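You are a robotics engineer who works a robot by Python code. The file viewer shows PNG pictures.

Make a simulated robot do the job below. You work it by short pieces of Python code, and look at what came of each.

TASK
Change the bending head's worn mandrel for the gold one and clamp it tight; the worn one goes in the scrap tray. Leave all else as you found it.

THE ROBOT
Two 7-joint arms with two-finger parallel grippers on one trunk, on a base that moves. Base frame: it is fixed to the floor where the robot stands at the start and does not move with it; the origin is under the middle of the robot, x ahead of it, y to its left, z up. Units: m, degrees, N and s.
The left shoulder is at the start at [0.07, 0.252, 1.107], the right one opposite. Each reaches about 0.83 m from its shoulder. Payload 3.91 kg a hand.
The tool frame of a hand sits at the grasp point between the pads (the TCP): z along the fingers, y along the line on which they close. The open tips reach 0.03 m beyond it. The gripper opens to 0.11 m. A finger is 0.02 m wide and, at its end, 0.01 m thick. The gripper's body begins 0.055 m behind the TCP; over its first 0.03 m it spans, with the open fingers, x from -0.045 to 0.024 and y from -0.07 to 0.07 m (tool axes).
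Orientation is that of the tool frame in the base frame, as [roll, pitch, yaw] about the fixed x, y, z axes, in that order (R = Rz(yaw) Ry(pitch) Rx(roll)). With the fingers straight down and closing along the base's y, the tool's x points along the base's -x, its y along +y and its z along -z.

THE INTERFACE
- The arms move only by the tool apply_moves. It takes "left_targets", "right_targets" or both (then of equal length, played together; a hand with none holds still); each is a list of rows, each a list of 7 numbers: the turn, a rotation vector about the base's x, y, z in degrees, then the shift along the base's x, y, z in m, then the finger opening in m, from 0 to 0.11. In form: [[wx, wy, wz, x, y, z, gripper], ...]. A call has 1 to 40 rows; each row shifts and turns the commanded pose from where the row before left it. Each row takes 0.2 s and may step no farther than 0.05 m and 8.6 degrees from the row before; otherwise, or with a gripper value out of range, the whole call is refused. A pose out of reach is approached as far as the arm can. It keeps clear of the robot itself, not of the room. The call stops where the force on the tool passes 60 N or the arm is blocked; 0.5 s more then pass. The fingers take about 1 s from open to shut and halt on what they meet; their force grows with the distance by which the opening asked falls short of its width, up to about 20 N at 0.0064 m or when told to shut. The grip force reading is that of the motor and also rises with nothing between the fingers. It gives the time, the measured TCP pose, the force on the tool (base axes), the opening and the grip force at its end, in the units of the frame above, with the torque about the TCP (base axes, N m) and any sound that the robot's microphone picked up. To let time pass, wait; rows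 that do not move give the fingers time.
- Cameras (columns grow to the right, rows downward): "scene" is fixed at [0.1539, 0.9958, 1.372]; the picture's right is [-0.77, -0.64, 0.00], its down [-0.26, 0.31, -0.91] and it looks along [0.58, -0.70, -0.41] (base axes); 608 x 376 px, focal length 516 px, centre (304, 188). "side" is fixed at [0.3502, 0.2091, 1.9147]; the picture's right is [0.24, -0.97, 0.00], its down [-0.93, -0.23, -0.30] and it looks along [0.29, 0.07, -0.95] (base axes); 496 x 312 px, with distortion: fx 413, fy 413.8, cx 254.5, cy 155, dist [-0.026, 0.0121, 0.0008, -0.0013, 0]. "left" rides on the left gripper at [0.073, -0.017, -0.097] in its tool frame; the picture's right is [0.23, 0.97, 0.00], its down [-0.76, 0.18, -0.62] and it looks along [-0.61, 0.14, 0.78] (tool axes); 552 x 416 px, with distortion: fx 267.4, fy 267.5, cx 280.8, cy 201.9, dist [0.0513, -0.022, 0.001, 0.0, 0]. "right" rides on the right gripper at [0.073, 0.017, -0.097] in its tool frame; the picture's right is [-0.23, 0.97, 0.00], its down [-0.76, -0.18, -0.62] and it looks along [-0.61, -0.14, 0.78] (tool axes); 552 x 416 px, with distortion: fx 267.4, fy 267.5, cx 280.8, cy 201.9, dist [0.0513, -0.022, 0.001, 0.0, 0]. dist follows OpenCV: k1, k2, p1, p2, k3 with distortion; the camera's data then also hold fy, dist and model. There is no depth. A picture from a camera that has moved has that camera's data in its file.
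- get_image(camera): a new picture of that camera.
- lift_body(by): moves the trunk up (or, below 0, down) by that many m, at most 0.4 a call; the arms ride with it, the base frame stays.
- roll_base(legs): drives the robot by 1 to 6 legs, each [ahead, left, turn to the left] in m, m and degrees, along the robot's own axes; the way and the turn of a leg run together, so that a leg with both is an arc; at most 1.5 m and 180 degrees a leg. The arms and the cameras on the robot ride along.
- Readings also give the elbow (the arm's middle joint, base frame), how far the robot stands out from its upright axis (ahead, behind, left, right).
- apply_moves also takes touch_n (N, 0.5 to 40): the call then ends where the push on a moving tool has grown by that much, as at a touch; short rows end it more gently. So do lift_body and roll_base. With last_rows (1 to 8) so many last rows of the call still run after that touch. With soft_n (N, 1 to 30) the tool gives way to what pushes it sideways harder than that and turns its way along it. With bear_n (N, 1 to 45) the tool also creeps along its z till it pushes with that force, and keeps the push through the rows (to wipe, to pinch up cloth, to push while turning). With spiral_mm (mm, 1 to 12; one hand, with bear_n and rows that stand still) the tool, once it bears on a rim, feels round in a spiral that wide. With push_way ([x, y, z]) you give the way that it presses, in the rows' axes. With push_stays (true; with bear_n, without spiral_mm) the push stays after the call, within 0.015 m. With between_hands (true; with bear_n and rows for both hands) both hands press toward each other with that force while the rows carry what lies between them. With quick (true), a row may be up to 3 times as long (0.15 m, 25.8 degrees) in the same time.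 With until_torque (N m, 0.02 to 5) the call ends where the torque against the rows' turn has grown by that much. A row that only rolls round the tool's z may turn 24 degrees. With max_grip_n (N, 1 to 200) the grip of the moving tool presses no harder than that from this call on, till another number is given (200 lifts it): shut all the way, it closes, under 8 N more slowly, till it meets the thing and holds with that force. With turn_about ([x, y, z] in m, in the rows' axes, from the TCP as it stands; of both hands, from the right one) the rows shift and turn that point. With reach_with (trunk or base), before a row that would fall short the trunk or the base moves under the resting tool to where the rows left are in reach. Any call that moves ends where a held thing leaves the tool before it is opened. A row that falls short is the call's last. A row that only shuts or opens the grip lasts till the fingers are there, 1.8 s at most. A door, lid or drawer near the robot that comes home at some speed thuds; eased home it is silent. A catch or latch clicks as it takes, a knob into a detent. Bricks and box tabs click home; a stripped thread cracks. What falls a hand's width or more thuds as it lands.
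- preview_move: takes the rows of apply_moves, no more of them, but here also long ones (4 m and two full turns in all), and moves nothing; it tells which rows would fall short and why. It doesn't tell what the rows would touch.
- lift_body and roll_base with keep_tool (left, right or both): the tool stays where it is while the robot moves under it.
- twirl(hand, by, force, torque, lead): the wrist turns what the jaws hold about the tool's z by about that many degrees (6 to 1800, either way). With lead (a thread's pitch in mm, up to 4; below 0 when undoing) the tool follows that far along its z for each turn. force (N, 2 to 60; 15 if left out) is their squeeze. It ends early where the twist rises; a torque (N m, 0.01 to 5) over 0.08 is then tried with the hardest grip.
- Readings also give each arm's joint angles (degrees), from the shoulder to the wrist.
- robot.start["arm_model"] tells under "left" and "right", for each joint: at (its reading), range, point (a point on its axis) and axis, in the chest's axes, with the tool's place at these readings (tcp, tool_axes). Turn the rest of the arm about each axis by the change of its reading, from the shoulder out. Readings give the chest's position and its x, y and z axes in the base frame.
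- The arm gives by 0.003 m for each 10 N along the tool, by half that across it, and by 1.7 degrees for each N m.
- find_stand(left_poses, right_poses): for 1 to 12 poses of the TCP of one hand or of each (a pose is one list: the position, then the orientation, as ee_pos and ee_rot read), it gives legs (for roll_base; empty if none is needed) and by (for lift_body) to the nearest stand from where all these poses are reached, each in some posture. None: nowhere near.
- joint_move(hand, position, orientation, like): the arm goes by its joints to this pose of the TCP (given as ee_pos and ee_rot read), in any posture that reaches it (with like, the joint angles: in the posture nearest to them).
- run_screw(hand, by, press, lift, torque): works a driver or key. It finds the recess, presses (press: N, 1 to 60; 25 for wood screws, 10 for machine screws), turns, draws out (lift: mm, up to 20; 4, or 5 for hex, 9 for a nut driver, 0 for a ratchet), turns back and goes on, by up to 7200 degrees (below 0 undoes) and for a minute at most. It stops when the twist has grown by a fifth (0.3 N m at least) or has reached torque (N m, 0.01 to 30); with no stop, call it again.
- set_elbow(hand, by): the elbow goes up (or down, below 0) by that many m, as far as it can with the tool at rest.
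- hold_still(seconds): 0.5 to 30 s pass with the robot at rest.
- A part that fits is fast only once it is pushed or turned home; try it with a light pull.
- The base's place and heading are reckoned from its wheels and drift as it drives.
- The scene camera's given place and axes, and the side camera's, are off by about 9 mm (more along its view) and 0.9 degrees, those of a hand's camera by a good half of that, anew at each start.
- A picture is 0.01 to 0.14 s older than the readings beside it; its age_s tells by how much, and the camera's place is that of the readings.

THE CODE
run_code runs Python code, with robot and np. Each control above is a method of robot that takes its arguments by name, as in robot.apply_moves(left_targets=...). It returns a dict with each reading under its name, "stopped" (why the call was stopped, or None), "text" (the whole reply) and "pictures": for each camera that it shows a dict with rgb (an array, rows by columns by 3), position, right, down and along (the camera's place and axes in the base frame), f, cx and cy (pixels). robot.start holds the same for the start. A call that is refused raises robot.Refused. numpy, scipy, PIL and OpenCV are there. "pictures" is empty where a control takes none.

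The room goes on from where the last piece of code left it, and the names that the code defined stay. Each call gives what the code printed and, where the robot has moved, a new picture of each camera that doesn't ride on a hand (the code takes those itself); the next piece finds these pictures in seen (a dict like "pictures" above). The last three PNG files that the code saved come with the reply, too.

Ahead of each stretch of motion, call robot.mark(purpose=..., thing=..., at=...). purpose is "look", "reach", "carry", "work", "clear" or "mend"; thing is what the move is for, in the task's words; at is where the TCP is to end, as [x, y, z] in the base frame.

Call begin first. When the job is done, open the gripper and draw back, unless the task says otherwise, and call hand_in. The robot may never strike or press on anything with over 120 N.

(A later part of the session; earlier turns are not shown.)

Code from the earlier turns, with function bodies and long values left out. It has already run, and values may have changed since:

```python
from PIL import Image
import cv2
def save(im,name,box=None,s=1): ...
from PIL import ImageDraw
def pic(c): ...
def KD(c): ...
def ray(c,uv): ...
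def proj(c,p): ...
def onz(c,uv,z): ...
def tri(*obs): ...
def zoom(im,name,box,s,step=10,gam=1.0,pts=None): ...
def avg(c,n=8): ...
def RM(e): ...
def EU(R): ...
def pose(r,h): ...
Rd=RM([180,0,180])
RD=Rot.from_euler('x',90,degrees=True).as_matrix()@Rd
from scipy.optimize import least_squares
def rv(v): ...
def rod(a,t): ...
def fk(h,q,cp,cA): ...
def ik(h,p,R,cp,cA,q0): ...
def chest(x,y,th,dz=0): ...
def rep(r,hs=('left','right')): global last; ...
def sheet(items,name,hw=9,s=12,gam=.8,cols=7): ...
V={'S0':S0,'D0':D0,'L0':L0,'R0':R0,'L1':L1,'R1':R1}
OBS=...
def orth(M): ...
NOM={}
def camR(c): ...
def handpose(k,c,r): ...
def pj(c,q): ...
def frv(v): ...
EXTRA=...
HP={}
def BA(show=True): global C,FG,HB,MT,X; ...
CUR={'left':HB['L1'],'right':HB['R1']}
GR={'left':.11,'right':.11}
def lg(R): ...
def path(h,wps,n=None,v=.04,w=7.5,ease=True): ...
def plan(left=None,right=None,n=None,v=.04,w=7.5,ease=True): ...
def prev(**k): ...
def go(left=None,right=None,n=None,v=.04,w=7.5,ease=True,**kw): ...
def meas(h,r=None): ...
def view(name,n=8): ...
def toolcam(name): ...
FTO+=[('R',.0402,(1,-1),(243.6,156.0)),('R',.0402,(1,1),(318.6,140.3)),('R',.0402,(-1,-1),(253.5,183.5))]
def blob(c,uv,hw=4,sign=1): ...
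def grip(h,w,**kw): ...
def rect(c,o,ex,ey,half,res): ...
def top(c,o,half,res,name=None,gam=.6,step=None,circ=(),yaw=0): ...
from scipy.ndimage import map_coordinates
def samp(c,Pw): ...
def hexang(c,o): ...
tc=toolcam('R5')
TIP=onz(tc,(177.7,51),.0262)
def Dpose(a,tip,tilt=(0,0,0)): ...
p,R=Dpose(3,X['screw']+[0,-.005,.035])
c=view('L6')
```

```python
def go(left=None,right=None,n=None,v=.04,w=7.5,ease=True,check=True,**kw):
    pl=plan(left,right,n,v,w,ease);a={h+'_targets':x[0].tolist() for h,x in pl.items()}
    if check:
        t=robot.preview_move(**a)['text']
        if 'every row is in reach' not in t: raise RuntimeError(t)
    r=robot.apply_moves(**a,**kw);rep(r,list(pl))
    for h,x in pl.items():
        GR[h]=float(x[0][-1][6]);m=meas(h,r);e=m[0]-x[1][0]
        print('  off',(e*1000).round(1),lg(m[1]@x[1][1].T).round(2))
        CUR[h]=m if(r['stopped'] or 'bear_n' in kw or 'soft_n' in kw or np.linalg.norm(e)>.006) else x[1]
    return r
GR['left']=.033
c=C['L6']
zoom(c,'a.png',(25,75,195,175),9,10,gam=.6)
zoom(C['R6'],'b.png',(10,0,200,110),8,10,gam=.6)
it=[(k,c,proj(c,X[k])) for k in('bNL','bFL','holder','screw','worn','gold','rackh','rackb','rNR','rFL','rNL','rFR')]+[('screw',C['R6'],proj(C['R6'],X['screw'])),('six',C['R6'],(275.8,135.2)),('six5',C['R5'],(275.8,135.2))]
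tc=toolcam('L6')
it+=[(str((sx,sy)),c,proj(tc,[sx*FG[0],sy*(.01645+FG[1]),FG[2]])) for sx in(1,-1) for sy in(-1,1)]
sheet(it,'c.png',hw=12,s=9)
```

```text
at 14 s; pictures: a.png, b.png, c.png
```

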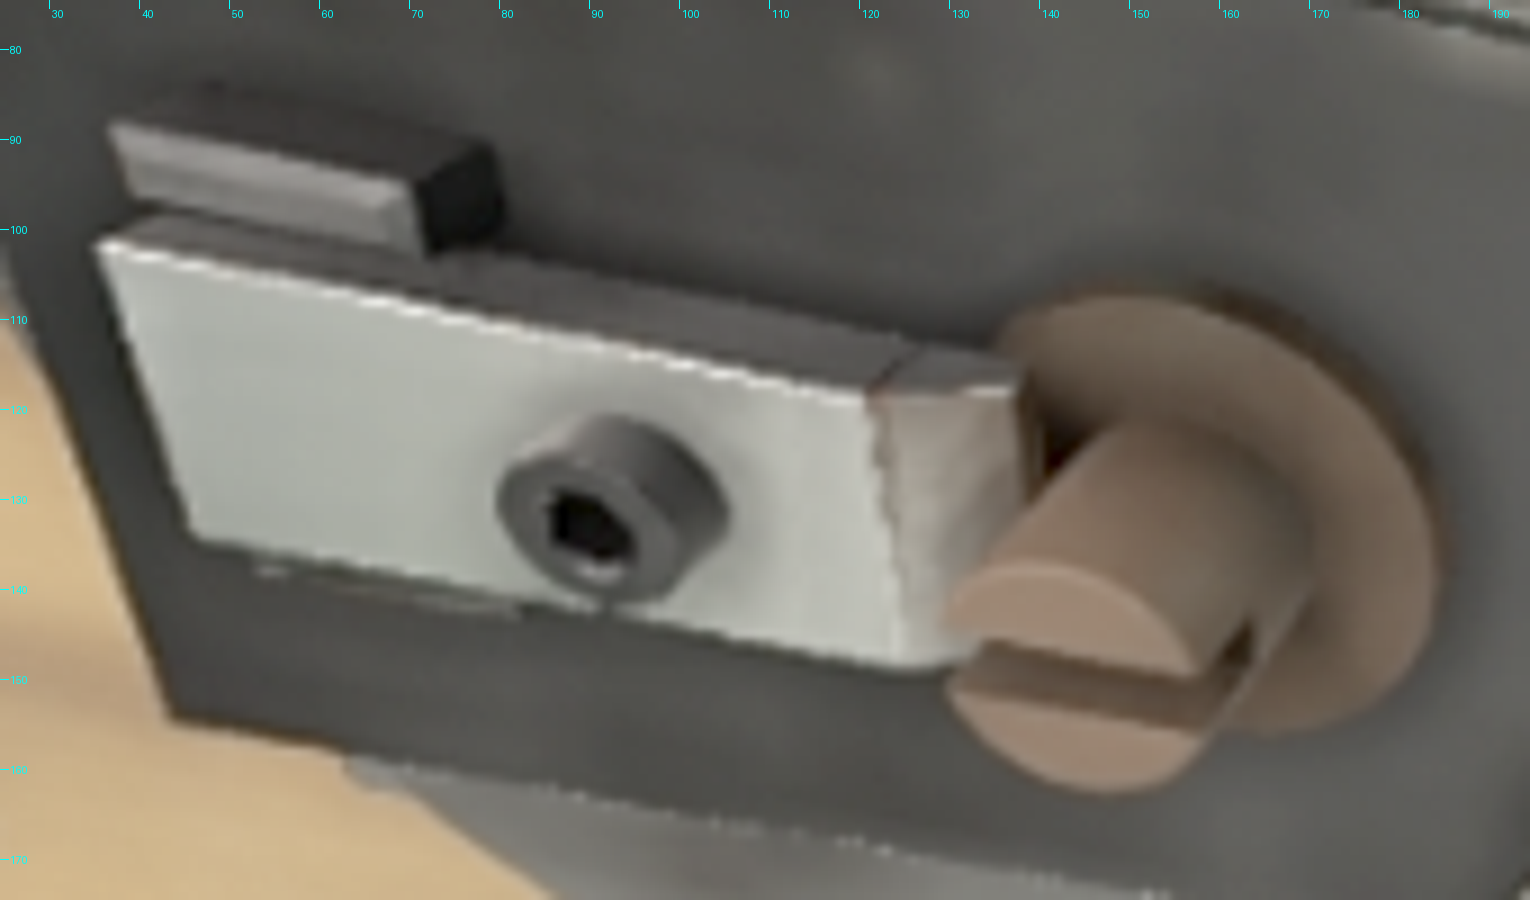

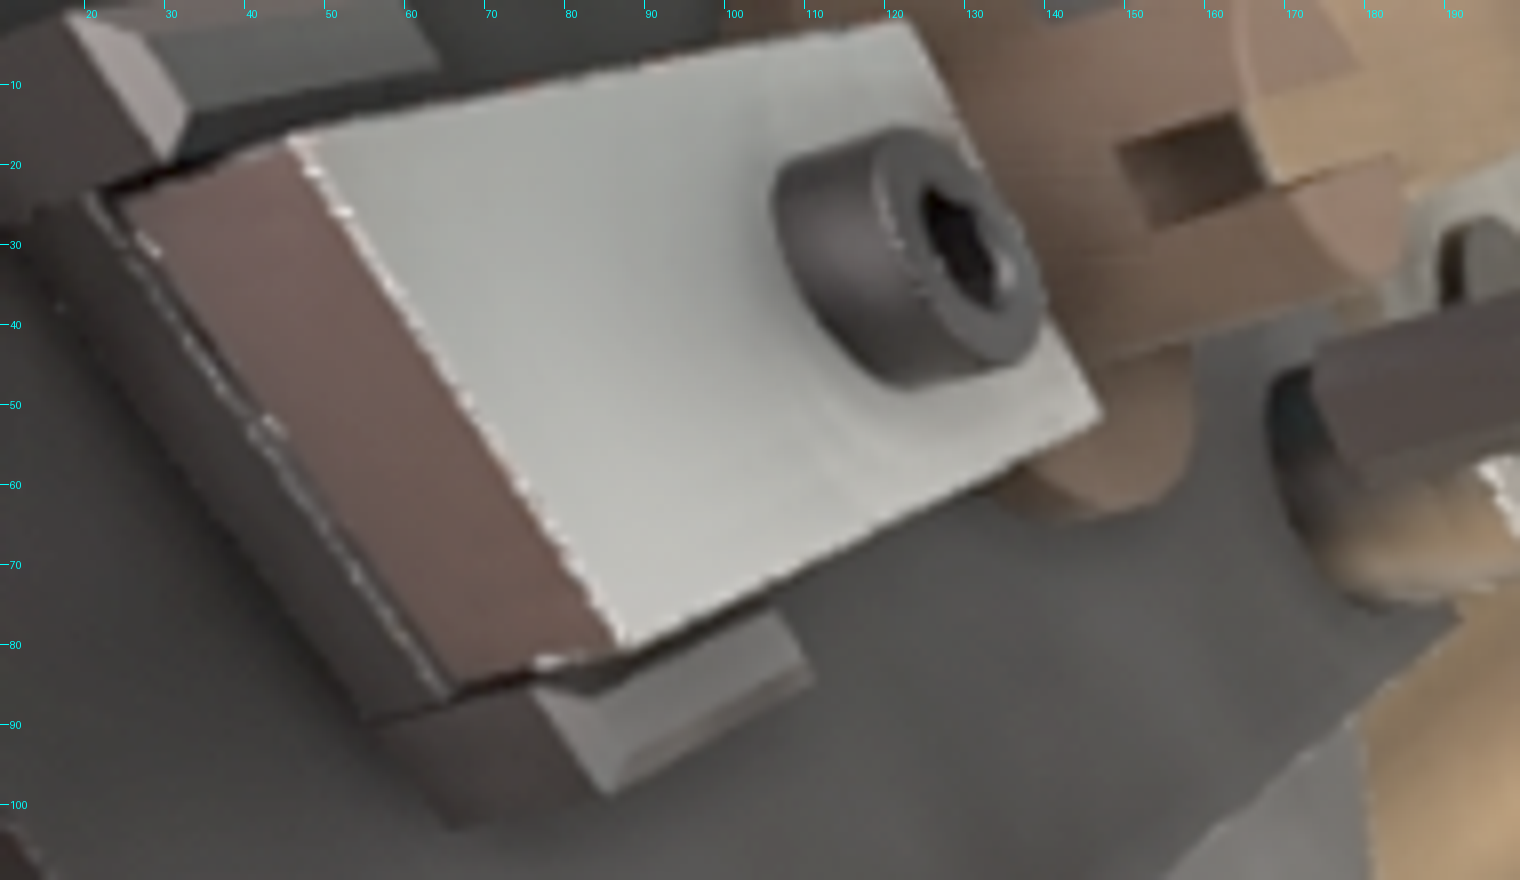

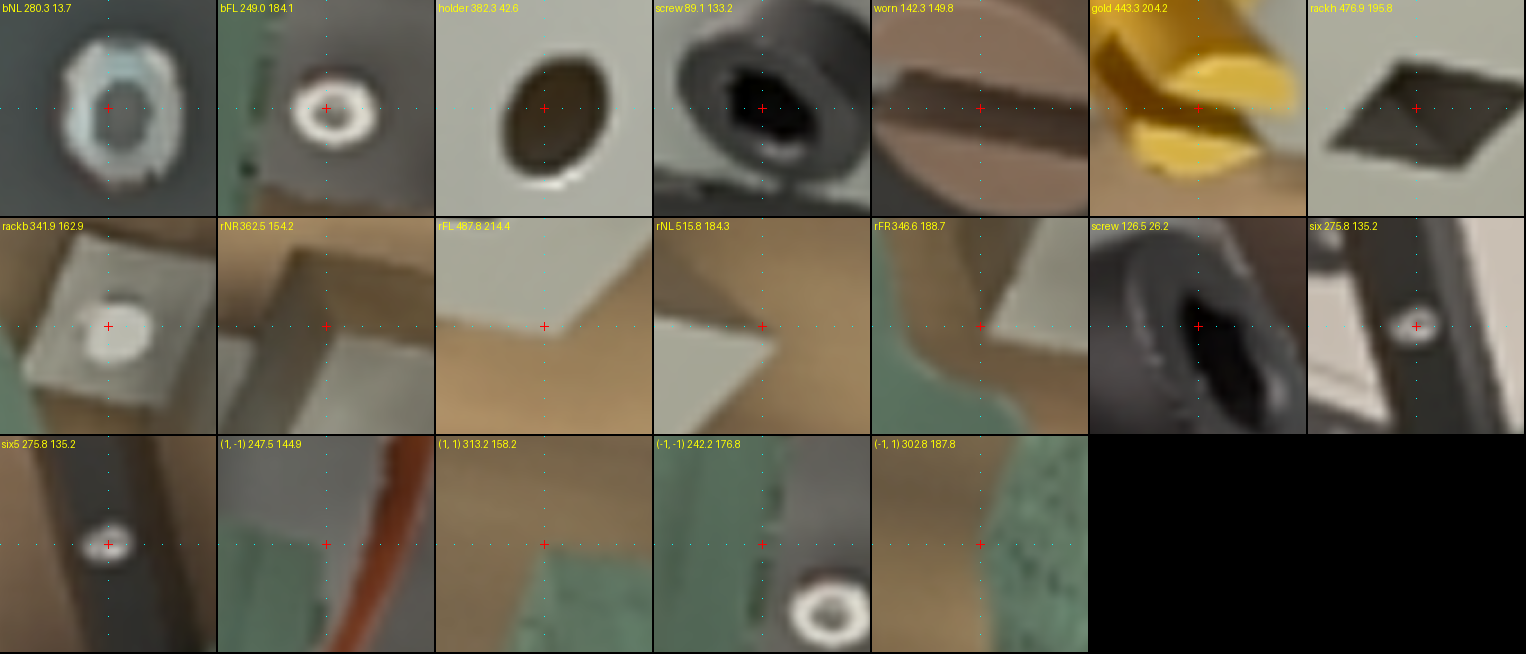

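```python
for k,uv in {'bNL':(281.8,14.6),'bFL':(249.9,184.7),'holder':(383.5,43.8),'screw':(89.9,133.5),'worn':(143.7,150.1),'gold':(444.3,205.2),'rackh':(478.4,196.6),'rackb':(342.9,163.8),'rNR':(363.8,155.2),'rFL':(489.9,215.6),'rNL':(517.7,186.1),'rFR':(347.4,189.9)}.items(): OBS[k]['L6']=uv
OBS['screw']['R6']=(129.8,30.2)
OBS['cHN']={'L6':(35,101.2),'R6':(45.3,16.6),'R1':(217.8,63.7)}
OBS['cHF']={'L6':(45.9,134),'R6':(87.2,80.7),'R1':(227.5,90.6)}
OBS['cTN']={'L6':(120.9,118.3),'R6':(122.8,2),'R1':(274.6,49.6)}
OBS['cTF']={'L6':(124.8,149),'R6':(147.5,51.2),'R1':(279.4,78)}
OBS['kshort']['R3']=(179.9,46.6);OBS['kshort']['R4']=(179.3,50.9);OBS['klong']['R3']=(292.6,196.2);OBS['klong']['R4']=(295,202.4);OBS['six']['R3']=(275.5,129.2);OBS['six']['R4']=(277.3,135)
FTO+=[('L',.0329,(1,-1),(247.2,145.0)),('L',.0329,(1,1),(313.6,158.5)),('L',.0329,(-1,1),(303.4,187.6))]
BA()
top(C['L6'],X['screw'],.01,.00003,'a.png',.45,.001,[.0065]);hexang(C['L6'],X['screw'])
top(C['R6'],X['screw'],.01,.00003,'b.png',.45,.001,[.0065]);hexang(C['R6'],X['screw'])
for v in HB: print(v,((HB[v][0]-HP[v][0])*1000).round(1),lg(HB[v][1]@HP[v][1].T).round(2))
```

```text
cost 96.8 dof 160 mounts [ 0.39  0.17 -0.2  -1.83 -0.46  0.12  1.44 -0.15 -3.63  0.88 -0.26 -0.51] fixed [ 1.5  0.1 -1.9  0.1  1.2 -0.5  0.8 -0.2 -0.4 -0.5  0.2 -1. ] base [ 0.37  0.53 -0.77] fg [0.0097 0.0011 0.0255]
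bNL [0.5487 0.3392 0.883 ] [0.6 0.5 1.7] {'S0': 0.5, 'D0': 0.5, 'L0': 0.2, 'L6': 0.1}
bNR [0.5592 0.1403 0.883 ] [0.7 0.8 1.7] {'S0': 0.2, 'D0': 0.2, 'L0': 0.3}
bFL [0.7278 0.3484 0.883 ] [0.8 0.5 1.7] {'S0': 0.1, 'D0': 0.2, 'L0': 0.3, 'R1': 0.3, 'L6': 0.2}
bFR [0.738  0.1495 0.883 ] [0.8 0.7 1.7] {'D0': 0.1, 'R0': 0.3, 'R1': 0.1}
holder [0.5439 0.4283 0.8952] [0.6 0.6 1.8] {'S0': 0.0, 'D0': 0.1, 'L0': 0.2, 'L6': 0.1}
screw [0.6456 0.2254 0.9798] [0.5 0.5 1.5] {'S0': 0.7, 'D0': 0.5, 'R1': 0.3, 'L6': 0.2, 'R6': 0.2}
roller [0.6688 0.3054 0.9803] [0.6 0.5 1.7] {'S0': 0.1, 'D0': 0.4, 'R1': 0.2}
worn [0.643  0.2638 0.9888] [0.6 0.5 1.6] {'S0': 0.7, 'D0': 0.1, 'R1': 0.4, 'L6': 0.4}
gold [0.6664 0.5641 0.9252] [0.7 0.8 1.7] {'S0': 0.4, 'D0': 0.7, 'L0': 0.3, 'L1': 0.4, 'L6': 0.2}
rackh [0.6627 0.6289 0.8919] [0.8 0.9 1.7] {'S0': 0.3, 'D0': 0.1, 'L0': 0.1, 'L1': 0.2, 'L6': 0.3}
rackb [0.6716 0.4527 0.8756] [0.7 0.6 1.8] {'D0': 0.6, 'L0': 0.1, 'L1': 0.1, 'R1': 0.2, 'L6': 0.0}
rNR [0.647  0.4637 0.8917] [0.7 0.6 1.7] {'S0': 0.9, 'L0': 0.7, 'L1': 0.2, 'R1': 0.4, 'D0': 0.1, 'L6': 0.1}
rFL [0.6851 0.665  0.892 ] [0.8 1.  1.7] {'S0': 0.1, 'L0': 0.2, 'L1': 0.1, 'D0': 0.3, 'L6': 0.2}
rNL [0.6359 0.6616 0.8919] [0.8 1.  1.7] {'S0': 0.2, 'L1': 0.2, 'L6': 0.4}
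rFR [0.6961 0.4665 0.892 ] [0.7 0.6 1.7] {'L0': 1.3, 'L1': 0.4, 'R1': 0.3, 'D0': 0.4, 'L6': 0.2}
kshort [ 0.8385 -0.0281  0.8701] [0.5 0.6 1.9] {'S0': 0.5, 'D0': 0.2, 'R1': 0.3, 'R2': 0.0, 'R3': 0.1, 'R4': 0.1}
klong [0.9291 0.004  0.8701] [1.  0.4 1.9] {'S0': 0.4, 'D0': 0.7, 'R2': 0.1, 'R3': 0.1, 'R4': 0.1}
kcorner [0.8297 0.0127 0.8819] [3.  4.2 5.6] {'S0': 2.3, 'D0': 1.6}
six [0.8825 0.0039 0.8731] [0.7 0.4 2. ] {'R2': 0.1, 'D0': 0.7, 'R3': 0.2, 'R4': 0.2}
cHN [0.6355 0.189  0.9712] [0.5 0.6 1.4] {'L6': 0.3, 'R6': 0.2, 'R1': 0.3}
cHF [0.66   0.1903 0.9711] [0.5 0.6 1.4] {'L6': 0.3, 'R6': 0.2, 'R1': 0.9}
cTN [0.6325 0.2433 0.9717] [0.5 0.5 1.6] {'L6': 0.6, 'R6': 0.4, 'R1': 0.4}
cTF [0.6567 0.2441 0.9722] [0.6 0.5 1.6] {'L6': 0.1, 'R6': 0.1, 'R1': 0.3}
0.0028 corner at 1.7 1.0
0.0031 corner at 3.6 0.8
0.0034 corner at 23.9 0.55
0.0037 corner at 29.1 1.29
0.0028 corner at 6.9 1.96
0.0031 corner at 9.8 1.63
0.0034 corner at 17.4 1.19
0.0037 corner at 24.5 1.59
L0 [3.3 1.  0.2] [ 0.03 -0.01 -0.26]
R0 [2.1 1.  0.3] [ 0.01 -0.03 -0.24]
L1 [ 0.1 -1.2  0.1] [-0.03 -0.   -0.03]
R1 [ 0.  -0.4  0.3] [-0.03 -0.01  0.01]
R2 [-0.2  0.7 -0.1] [ 0.01  0.   -0.01]
R3 [-0.2 -0.2 -0.1] [ 0. -0.  0.]
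R4 [0.1 0.1 0.5] [-0.  0.  0.]
R6 [-1.   1.3  6. ] [0.02 0.03 0.03]
L6 [0.1 0.  0.4] [0.01 0.01 0.03]
at 14 s; pictures: a.png, b.png
```

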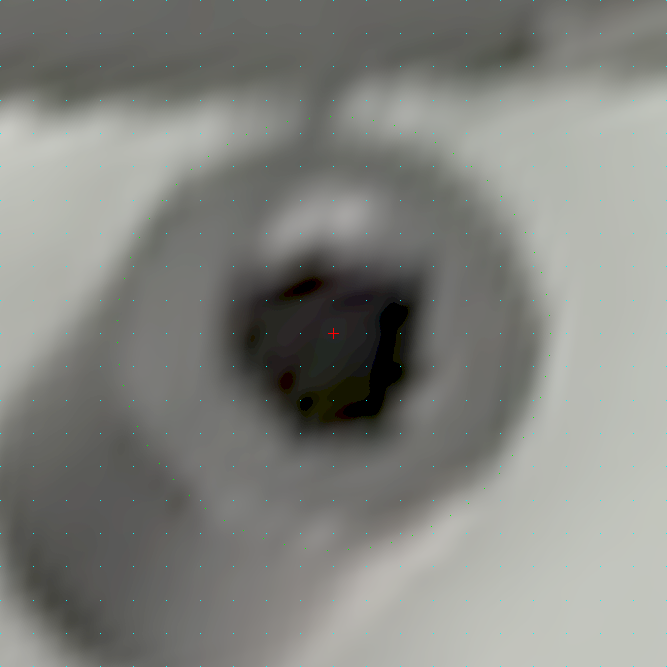

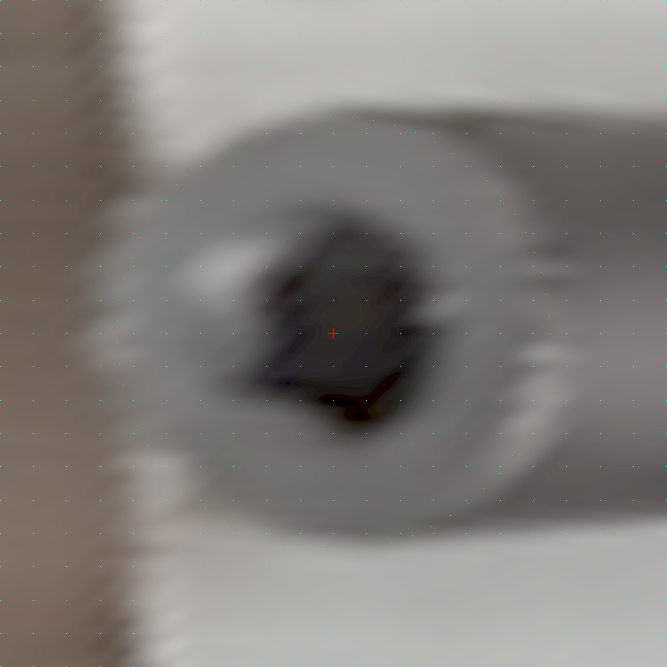

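```python
GRP={'L0':'La','L1':'La','R0':'Ra','R1':'Ra','R2':'Rk','R3':'Rk','R4':'Rk','R6':'RD','L6':'Lb'}
def BA(show=True):
    global X,MT,HB,FG,GE
    vs=[v for v in V if any(v in o for o in OBS.values())];hv=[v for v in vs if v[0] in 'LR'];ks=[k for k in OBS if len(OBS[k])>1]
    gs=sorted({GRP.get(v,v) for v in hv})
    X0={k:X[k] if k in X else tri(*[(C[v],uv) for v,uv in OBS[k].items()])[0] for k in ks}
    def un(x):
        M={k:(NOM[k][0]+x[i*6:i*6+3]*.003,frv(x[i*6+3:i*6+6]*.4)@NOM[k][1]) for i,k in enumerate('LR')}
        cs={v:(V[v]['position']+x[12+i*6:15+i*6]*.008,frv(x[15+i*6:18+i*6]*.7)@camR(V[v])) for i,v in enumerate(('S0','D0'))}
        for v in vs:
            if v[0] in 'SD': cs[v]=cs[v[0]+'0']
        Z=frv([0,0,x[26]*.3]);t=np.r_[x[24:26]*.005,0];fg=np.array([.01,0,.03])+x[27:30]*[.0005,.0007,.0005];H={}
        m=30+6*len(hv);G={g:(x[m+6*i:m+6*i+3]*.0015,x[m+6*i+3:m+6*i+6]*.25) for i,g in enumerate(gs)}
        for i,v in enumerate(hv):
            g=G[GRP.get(v,v)];e=x[30+6*i:36+6*i];p=HP[v][0]+e[:3]*.0006+g[0];R=frv(e[3:]*.07+g[1])@HP[v][1]
            if v[1:]=='0':p=Z@p+t;R=Z@R
            H[v]=(p,R);cs[v]=(p+R@M[v[0]][0],R@M[v[0]][1])
        n=m+6*len(gs)
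        return M,cs,{k:X0[k]+x[n+3*i:n+3*i+3]*.001 for i,k in enumerate(ks)},fg,H,n,G
    def f(x):
        M,cs,XX,fg,H,n,G=un(x);o=[x[:n]]
        for k in ks:
            for v,uv in OBS[k].items(): o.append((pj(V[v],cs[v][1].T@(XX[k]-cs[v][0]))-uv)/.35)
        for k,w,(sx,sy),uv in FTO: o.append((pj(V[k+'0'],M[k][1].T@(np.array([sx*fg[0],sy*(w/2+fg[1]),fg[2]])-M[k][0]))-uv)/.35)
        for e in EXTRA:o.append(e(XX))
        o.append([(H['R4'][0][2]-fg[2]+.003-.0002-XX['klong'][2])/.0004])
        return np.concatenate(o)
    s=least_squares(f,np.zeros(30+6*len(hv)+6*len(gs)+3*len(ks)),max_nfev=12,method='lm' if False else 'trf',x_scale=10.)
    MT,cs,X,FG,HB,n,GE=un(s.x)
    C.update({v:dict(V[v],position=cs[v][0],right=cs[v][1][:,0],down=cs[v][1][:,1],along=cs[v][1][:,2]) for v in vs})
    print('cost',round(s.cost,1),'dof',len(s.fun)-len(s.x),'mounts',s.x[:12].round(2),'fixed',s.x[12:24].round(1),'base',s.x[24:27].round(2),'fg',FG)
    for g in GE: print(g,(GE[g][0]*1000).round(1),GE[g][1].round(2))
    cov=np.sqrt(np.diag(np.linalg.inv(s.jac.T@s.jac)))
    for i,k in enumerate(ks):
        if show is True or k in show: print(k,X[k],cov[n+3*i:n+3*i+3].round(1),{v:round(float(np.linalg.norm(proj(C[v],X[k])-uv)),1) for v,uv in OBS[k].items()})
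OBS.pop('kcorner');OBS['rFR']['L0']=(273.3,255.2)
BA()
tc=toolcam('R5');print(onz(tc,(177.7,51),.0268),HB['R4'][1].T@(X['kshort']-HB['R4'][0]),HB['R4'][1].T@(X['klong']-HB['R4'][0]))
print(HB['R6'][0],EU(HB['R6'][1]))
```

```text
cost 63.7 dof 160 mounts [ 0.14  0.15  1.38 -1.86  0.04 -0.04  1.21 -0.17 -2.04  1.02  0.2  -0.71] fixed [ 1.   0.9 -2.1  0.1  1.4 -0.3  0.9 -0.3 -0.5 -0.6  0.4 -0.9] base [ 0.19  0.13 -0.46] fg [0.0097 0.001  0.03  ]
La [-0.5  0.3  0. ] [ 0.19 -0.1  -0.07]
Lb [ 0.6 -0.1 -0.1] [-0.03  0.16  0.06]
RD [-1.  -0.5  0.7] [-0.02  0.01  0.22]
Ra [ 0.   0.  -0.6] [-0.09 -0.23 -0.09]
Rk [0.3 0.1 0.7] [ 0.09 -0.03  0.06]
bNL [0.5486 0.339  0.8746] [0.9 0.9 1.3] {'S0': 0.5, 'D0': 0.3, 'L0': 0.2, 'L6': 0.1}
bNR [0.5594 0.1388 0.8747] [1.  1.1 1.3] {'S0': 0.2, 'D0': 0.1, 'L0': 0.2}
bFL [0.729  0.3486 0.8746] [1.  0.9 1.3] {'S0': 0.0, 'D0': 0.1, 'L0': 0.2, 'R1': 0.1, 'L6': 0.1}
bFR [0.7396 0.1485 0.8746] [1.1 1.  1.3] {'D0': 0.1, 'R0': 0.2, 'R1': 0.0}
holder [0.5438 0.4289 0.8871] [0.9 1.  1.4] {'S0': 0.2, 'D0': 0.1, 'L0': 0.1, 'L6': 0.1}
screw [0.6455 0.2258 0.9749] [0.8 0.9 1.1] {'S0': 0.1, 'D0': 0.2, 'R1': 0.2, 'L6': 0.0, 'R6': 0.1}
roller [0.6695 0.3056 0.9731] [0.9 0.9 1.2] {'S0': 0.0, 'D0': 0.2, 'R1': 0.1}
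worn [0.6434 0.2638 0.9831] [0.9 0.8 1.1] {'S0': 0.2, 'D0': 0.2, 'R1': 0.2, 'L6': 0.2}
gold [0.6674 0.5661 0.917 ] [1.1 1.1 1.3] {'S0': 0.4, 'D0': 0.6, 'L0': 0.3, 'L1': 0.4, 'L6': 0.2}
rackh [0.6636 0.6316 0.8831] [1.2 1.3 1.4] {'S0': 0.4, 'D0': 0.0, 'L0': 0.4, 'L1': 0.1, 'L6': 0.4}
rackb [0.6726 0.4537 0.8666] [1.  1.  1.4] {'D0': 0.6, 'L0': 0.3, 'L1': 0.2, 'R1': 0.2, 'L6': 0.0}
rNR [0.6478 0.4648 0.8829] [1.  1.  1.3] {'S0': 0.8, 'L0': 0.8, 'L1': 0.1, 'R1': 0.4, 'D0': 0.2, 'L6': 0.2}
rFL [0.6862 0.6681 0.8832] [1.2 1.4 1.4] {'S0': 0.1, 'L0': 0.3, 'L1': 0.3, 'D0': 0.2, 'L6': 0.3}
rNL [0.6364 0.6646 0.8832] [1.2 1.4 1.4] {'S0': 0.2, 'L1': 0.1, 'L6': 0.3}
rFR [0.6971 0.4678 0.883 ] [1.1 1.  1.4] {'L0': 1.8, 'L1': 0.5, 'R1': 0.3, 'D0': 0.5, 'L6': 0.5}
kshort [ 0.8394 -0.0291  0.8633] [1.2 1.2 1.3] {'S0': 0.1, 'D0': 0.1, 'R1': 0.2, 'R2': 0.1, 'R3': 0.1, 'R4': 0.1}
klong [0.9313 0.0037 0.8633] [1.3 1.2 1.3] {'S0': 0.2, 'D0': 0.5, 'R2': 0.2, 'R3': 0.1, 'R4': 0.1}
six [0.884  0.0036 0.8663] [1.2 1.2 1.4] {'R2': 0.1, 'D0': 0.4, 'R3': 0.2, 'R4': 0.1}
cHN [0.6357 0.1896 0.9667] [0.8 0.9 1.1] {'L6': 0.1, 'R6': 0.0, 'R1': 0.3}
cHF [0.6599 0.1911 0.9666] [0.9 0.9 1.1] {'L6': 0.2, 'R6': 0.1, 'R1': 0.6}
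cTN [0.6325 0.2435 0.9669] [0.8 0.8 1.1] {'L6': 0.4, 'R6': 0.2, 'R1': 0.3}
cTF [0.6563 0.2444 0.9675] [0.8 0.8 1.1] {'L6': 0.2, 'R6': 0.1, 'R1': 0.1}
[ 0.065  -0.032   0.0268] [ 0.0649 -0.0316  0.0275] [-0.0271  0.001   0.0272]
[0.7238 0.1779 1.045 ] [  97.0901   -0.3439 -177.5174]
at 14 s; pictures: none, as the robot has not moved
```

```python
TIP=np.array([.065,-.032,.027]);SC=X['screw'].copy()
CUR['right']=HB['R6'];CUR['left']=HB['L6']
p1,R1_=Dpose(3,SC+[0.001,-.001,.016]);p,R=Dpose(3,SC+[0,0,.004])
r=go(right=[(p1,R1_,None),(p,R,None)],v=.012,w=3)
c=view('R7');GRP['R7']='RD';cl=view('L7');GRP['L7']='Lb'
zoom(c,'a.png',(60,10,280,140),7,10,gam=.55);zoom(cl,'b.png',(10,100,130,220),9,10,gam=.55)
```

```text
t 15.2 stopped None
right [0.7124, 0.2043, 1.0115] [90.2, -0.1, -177.3] F [-0.5, 0.4, 0.1] T [0.01, 0.0, 0.0] w 0.006 20.3 q [80.3, 45.5, -57.6, 110.7, 139.6, -35.1, 20.0] el [0.5393, -0.2325, 0.967]
   right joints allow a turn about the tool's z of [170.0, -210.0]
  off [1.1 1.5 1.1] [-0.16  0.13 -0.28]
at 15 s; pictures: scene, side, a.png, b.png
```

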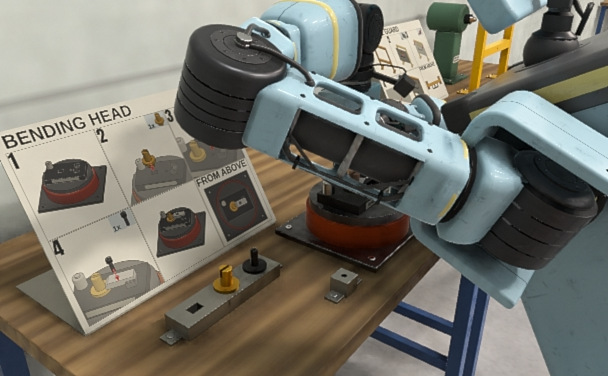

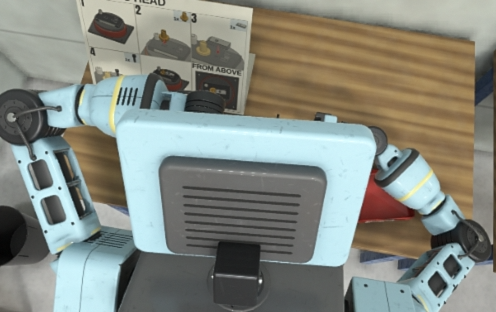

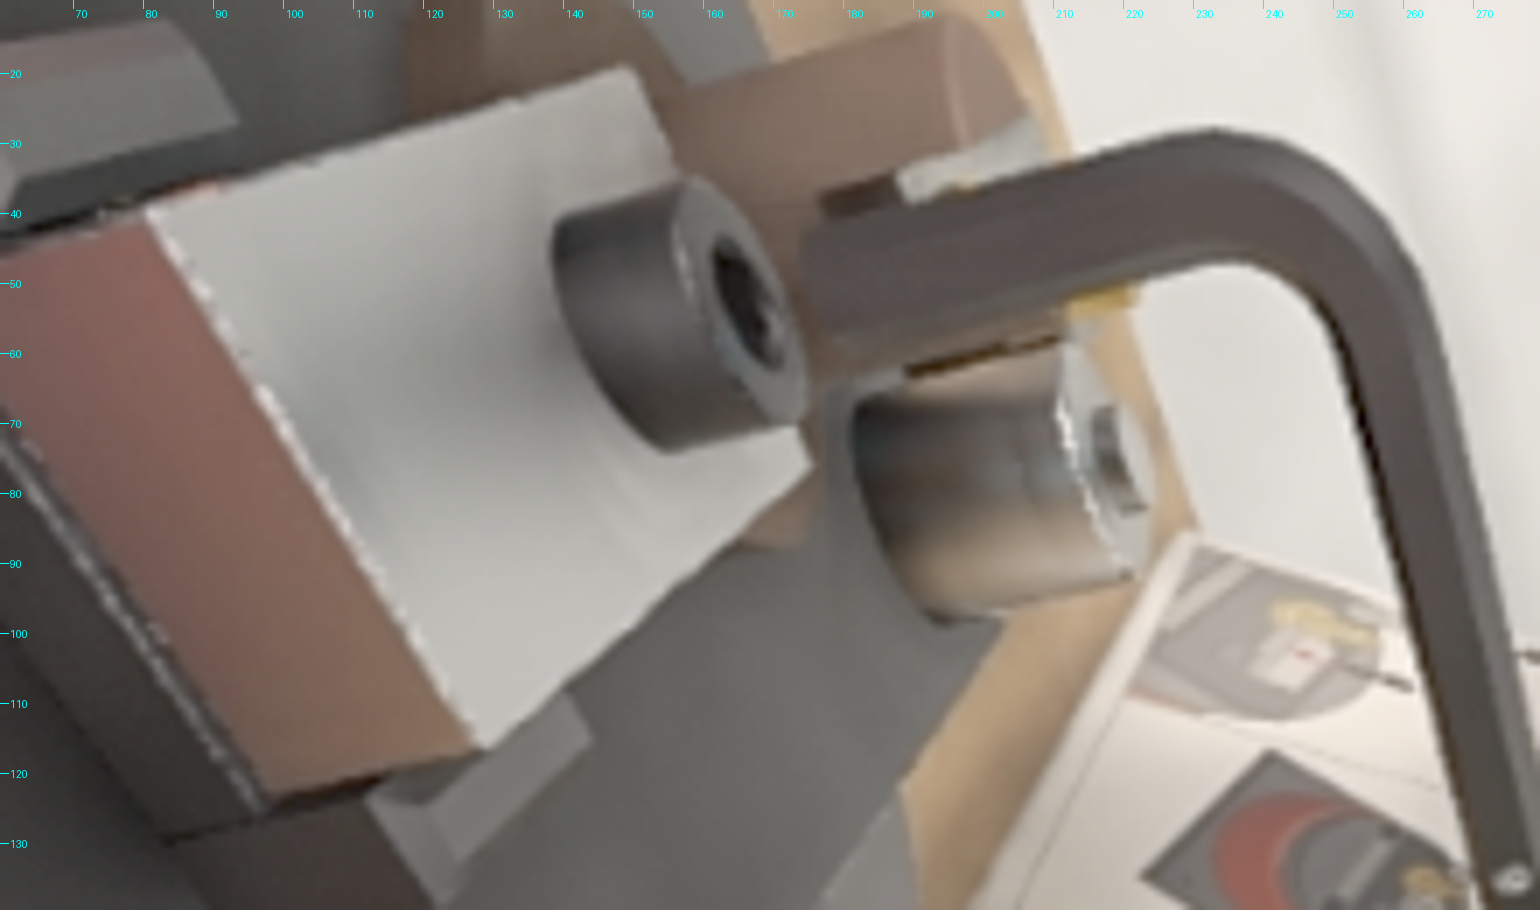

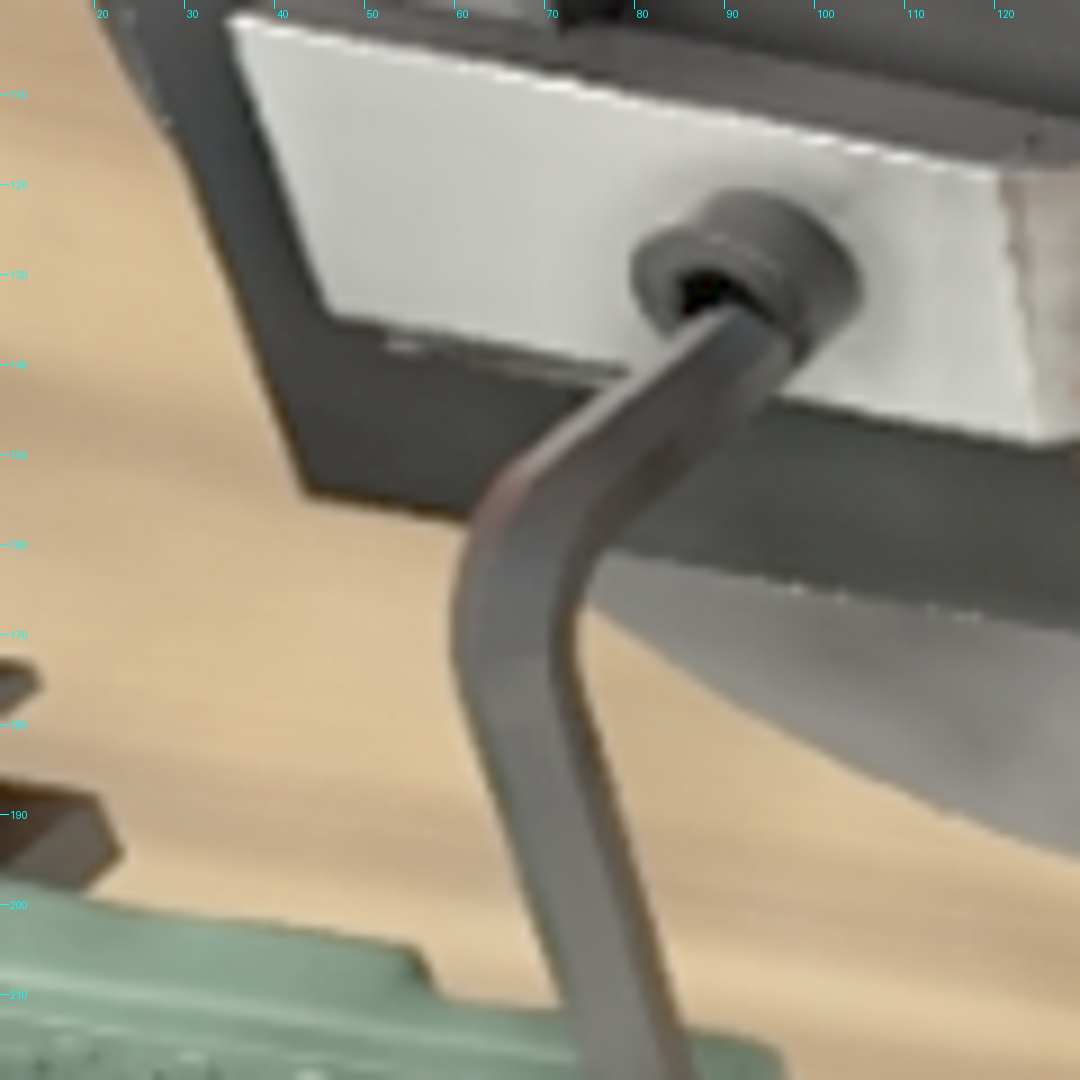

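```python
def fixcam(name,g):
    k=name[0];p=HP[name][0]+GE[g][0];R=frv(GE[g][1])@HP[name][1];M=R@MT[k][1]
    C[name]=dict(V[name],position=p+R@MT[k][0],right=M[:,0],down=M[:,1],along=M[:,2]);GRP[name]=g;return C[name]
c=fixcam('R7','RD');cl=dict(C['L6'],rgb=V['L7']['rgb'])
s,e=tri((c,(165.8,52.7)),(cl,(89.9,133.5)));t,e2=tri((c,(177.7,51)),(cl,(92.5,138)))
print(s,e,t,e2,(t-s)*1000)
def hexpts(t,a,L=.02,R=None):
    R=rv([0,0,a]) if R is None else R
    h=[t+R@[.00346*np.cos(k*np.pi/3),.00346*np.sin(k*np.pi/3),z] for k in range(6) for z in np.linspace(0,L,5)];return np.array(h)
def circ(o,q,n=24): 
    a=np.arange(n)*2*np.pi/n;return np.array(o)+q*np.c_[np.cos(a),np.sin(a),0*a]
pts=np.r_[hexpts(t,3),circ(s,.0065),circ(s-[0,0,.008],.0065)]
zoom(c,'a.png',(130,20,240,85),14,10,gam=.55,pts=proj(c,pts));zoom(cl,'b.png',(55,115,115,170),18,10,gam=.55,pts=proj(cl,pts))
```

```text
[0.645  0.2263 0.9757] [0.0, 0.0] [0.6456 0.2297 0.9797] [0.0, 0.0] [0.6014 3.4556 3.9287]
at 15 s; pictures: a.png, b.png
```

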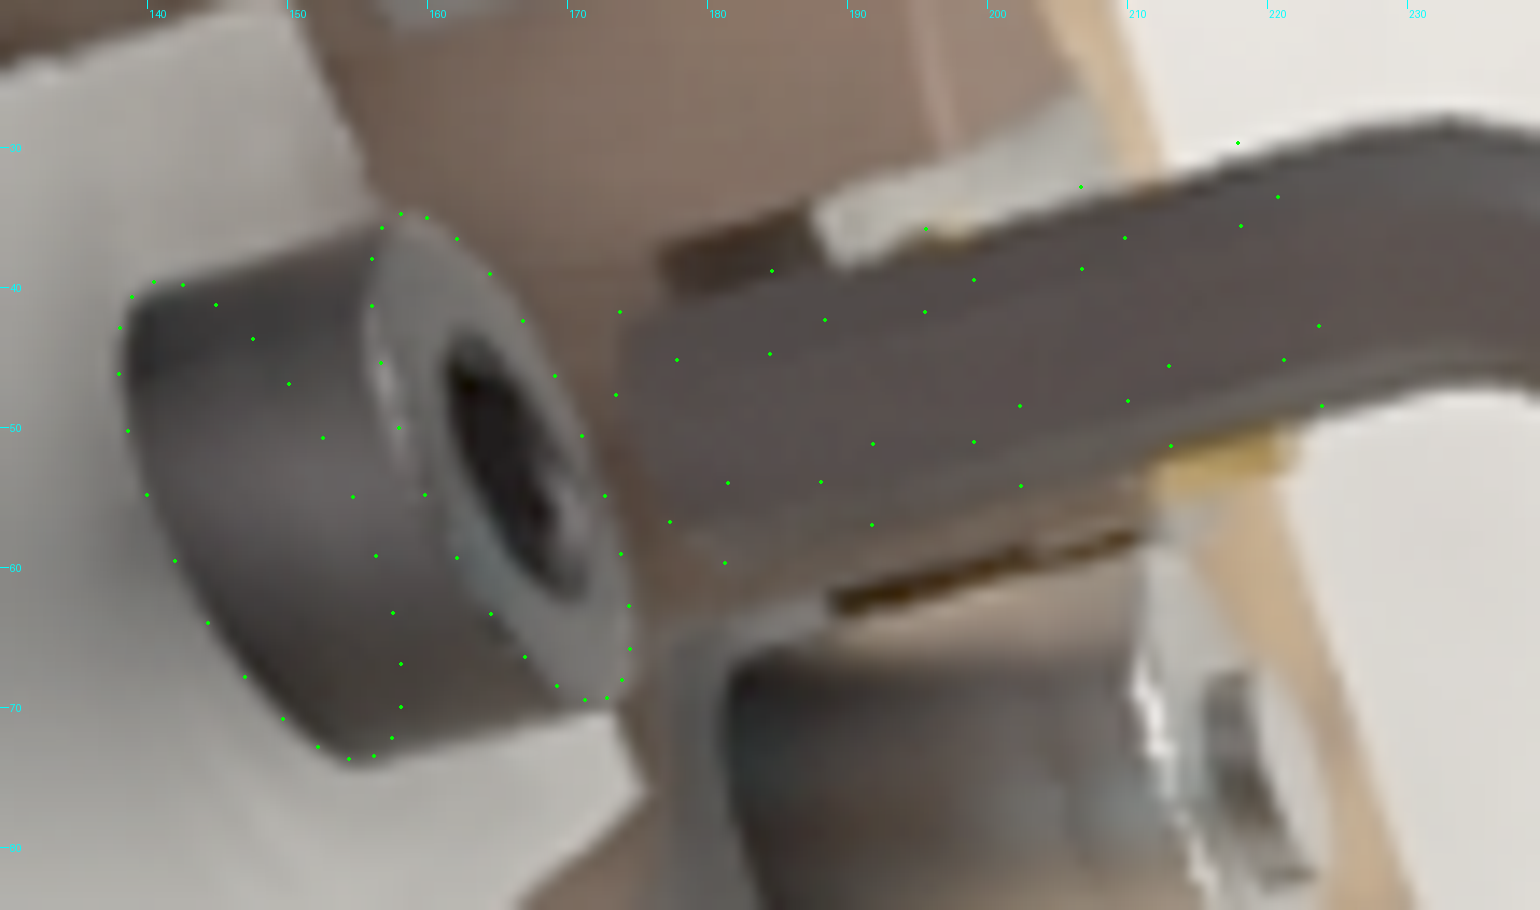

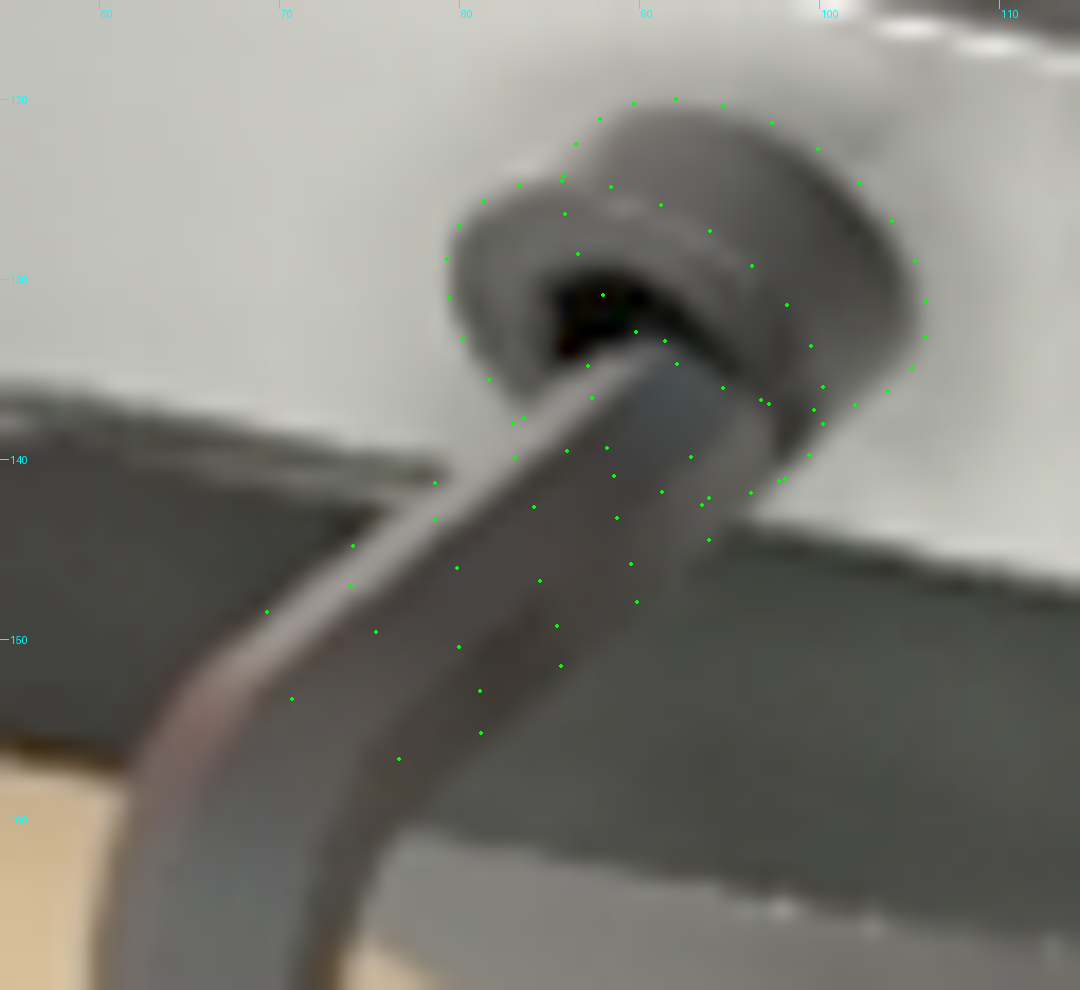

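```python
def rel(h,d=(0,0,0),rot=(0,0,0),n=2,g=None,about=None,**kw):
    g=GR[h] if g is None else g
    rows=[[*(np.array(rot,float)/n),*(np.array(d,float)/1000/n),g]]*n
    if about is not None: kw['turn_about']=[float(a) for a in about]
    r=robot.apply_moves(**{h+'_targets':[[float(a) for a in x] for x in rows]},**kw);rep(r,[h]);GR[h]=g
    if r['stopped'] or 'bear_n' in kw or 'soft_n' in kw: CUR[h]=meas(h,r)
    else:
        ab=np.zeros(3) if about is None else np.array(about);CUR[h]=(CUR[h][0]+np.array(d)/1000+ab-rv(rot)@ab,rv(rot)@CUR[h][1])
    return r
NV=[7]
def both(g='RD',s_=None,t_=None,a=3):
    global c,cl
    NV[0]+=1;n=str(NV[0]);view('R'+n);c=fixcam('R'+n,g);view('L'+n);cl=dict(C[LREF],rgb=V['L'+n]['rgb'])
    u,v=proj(cl,SC).round().astype(int)
    zoom(c,'a.png',(130,20,240,85),14,10,gam=.55);zoom(cl,'b.png',(u-35,v-18,u+25,v+37),18,10,gam=.55);print('view',n)
LREF='L6'
r=rel('right',(-.8,-3.4,-2.5));both()
```

```text
t 15.9 stopped None
right [0.7128, 0.2015, 1.0079] [90.2, -0.1, -177.3] F [-0.2, -0.2, -0.2] T [-0.01, 0.03, 0.01] w 0.006 19.9 q [79.6, 45.9, -57.2, 110.8, 139.9, -35.6, 19.4] el [0.5412, -0.235, 0.9637]
   right joints allow a turn about the tool's z of [170.0, -210.0]
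view 8
at 16 s; pictures: scene, side, a.png, b.png
```

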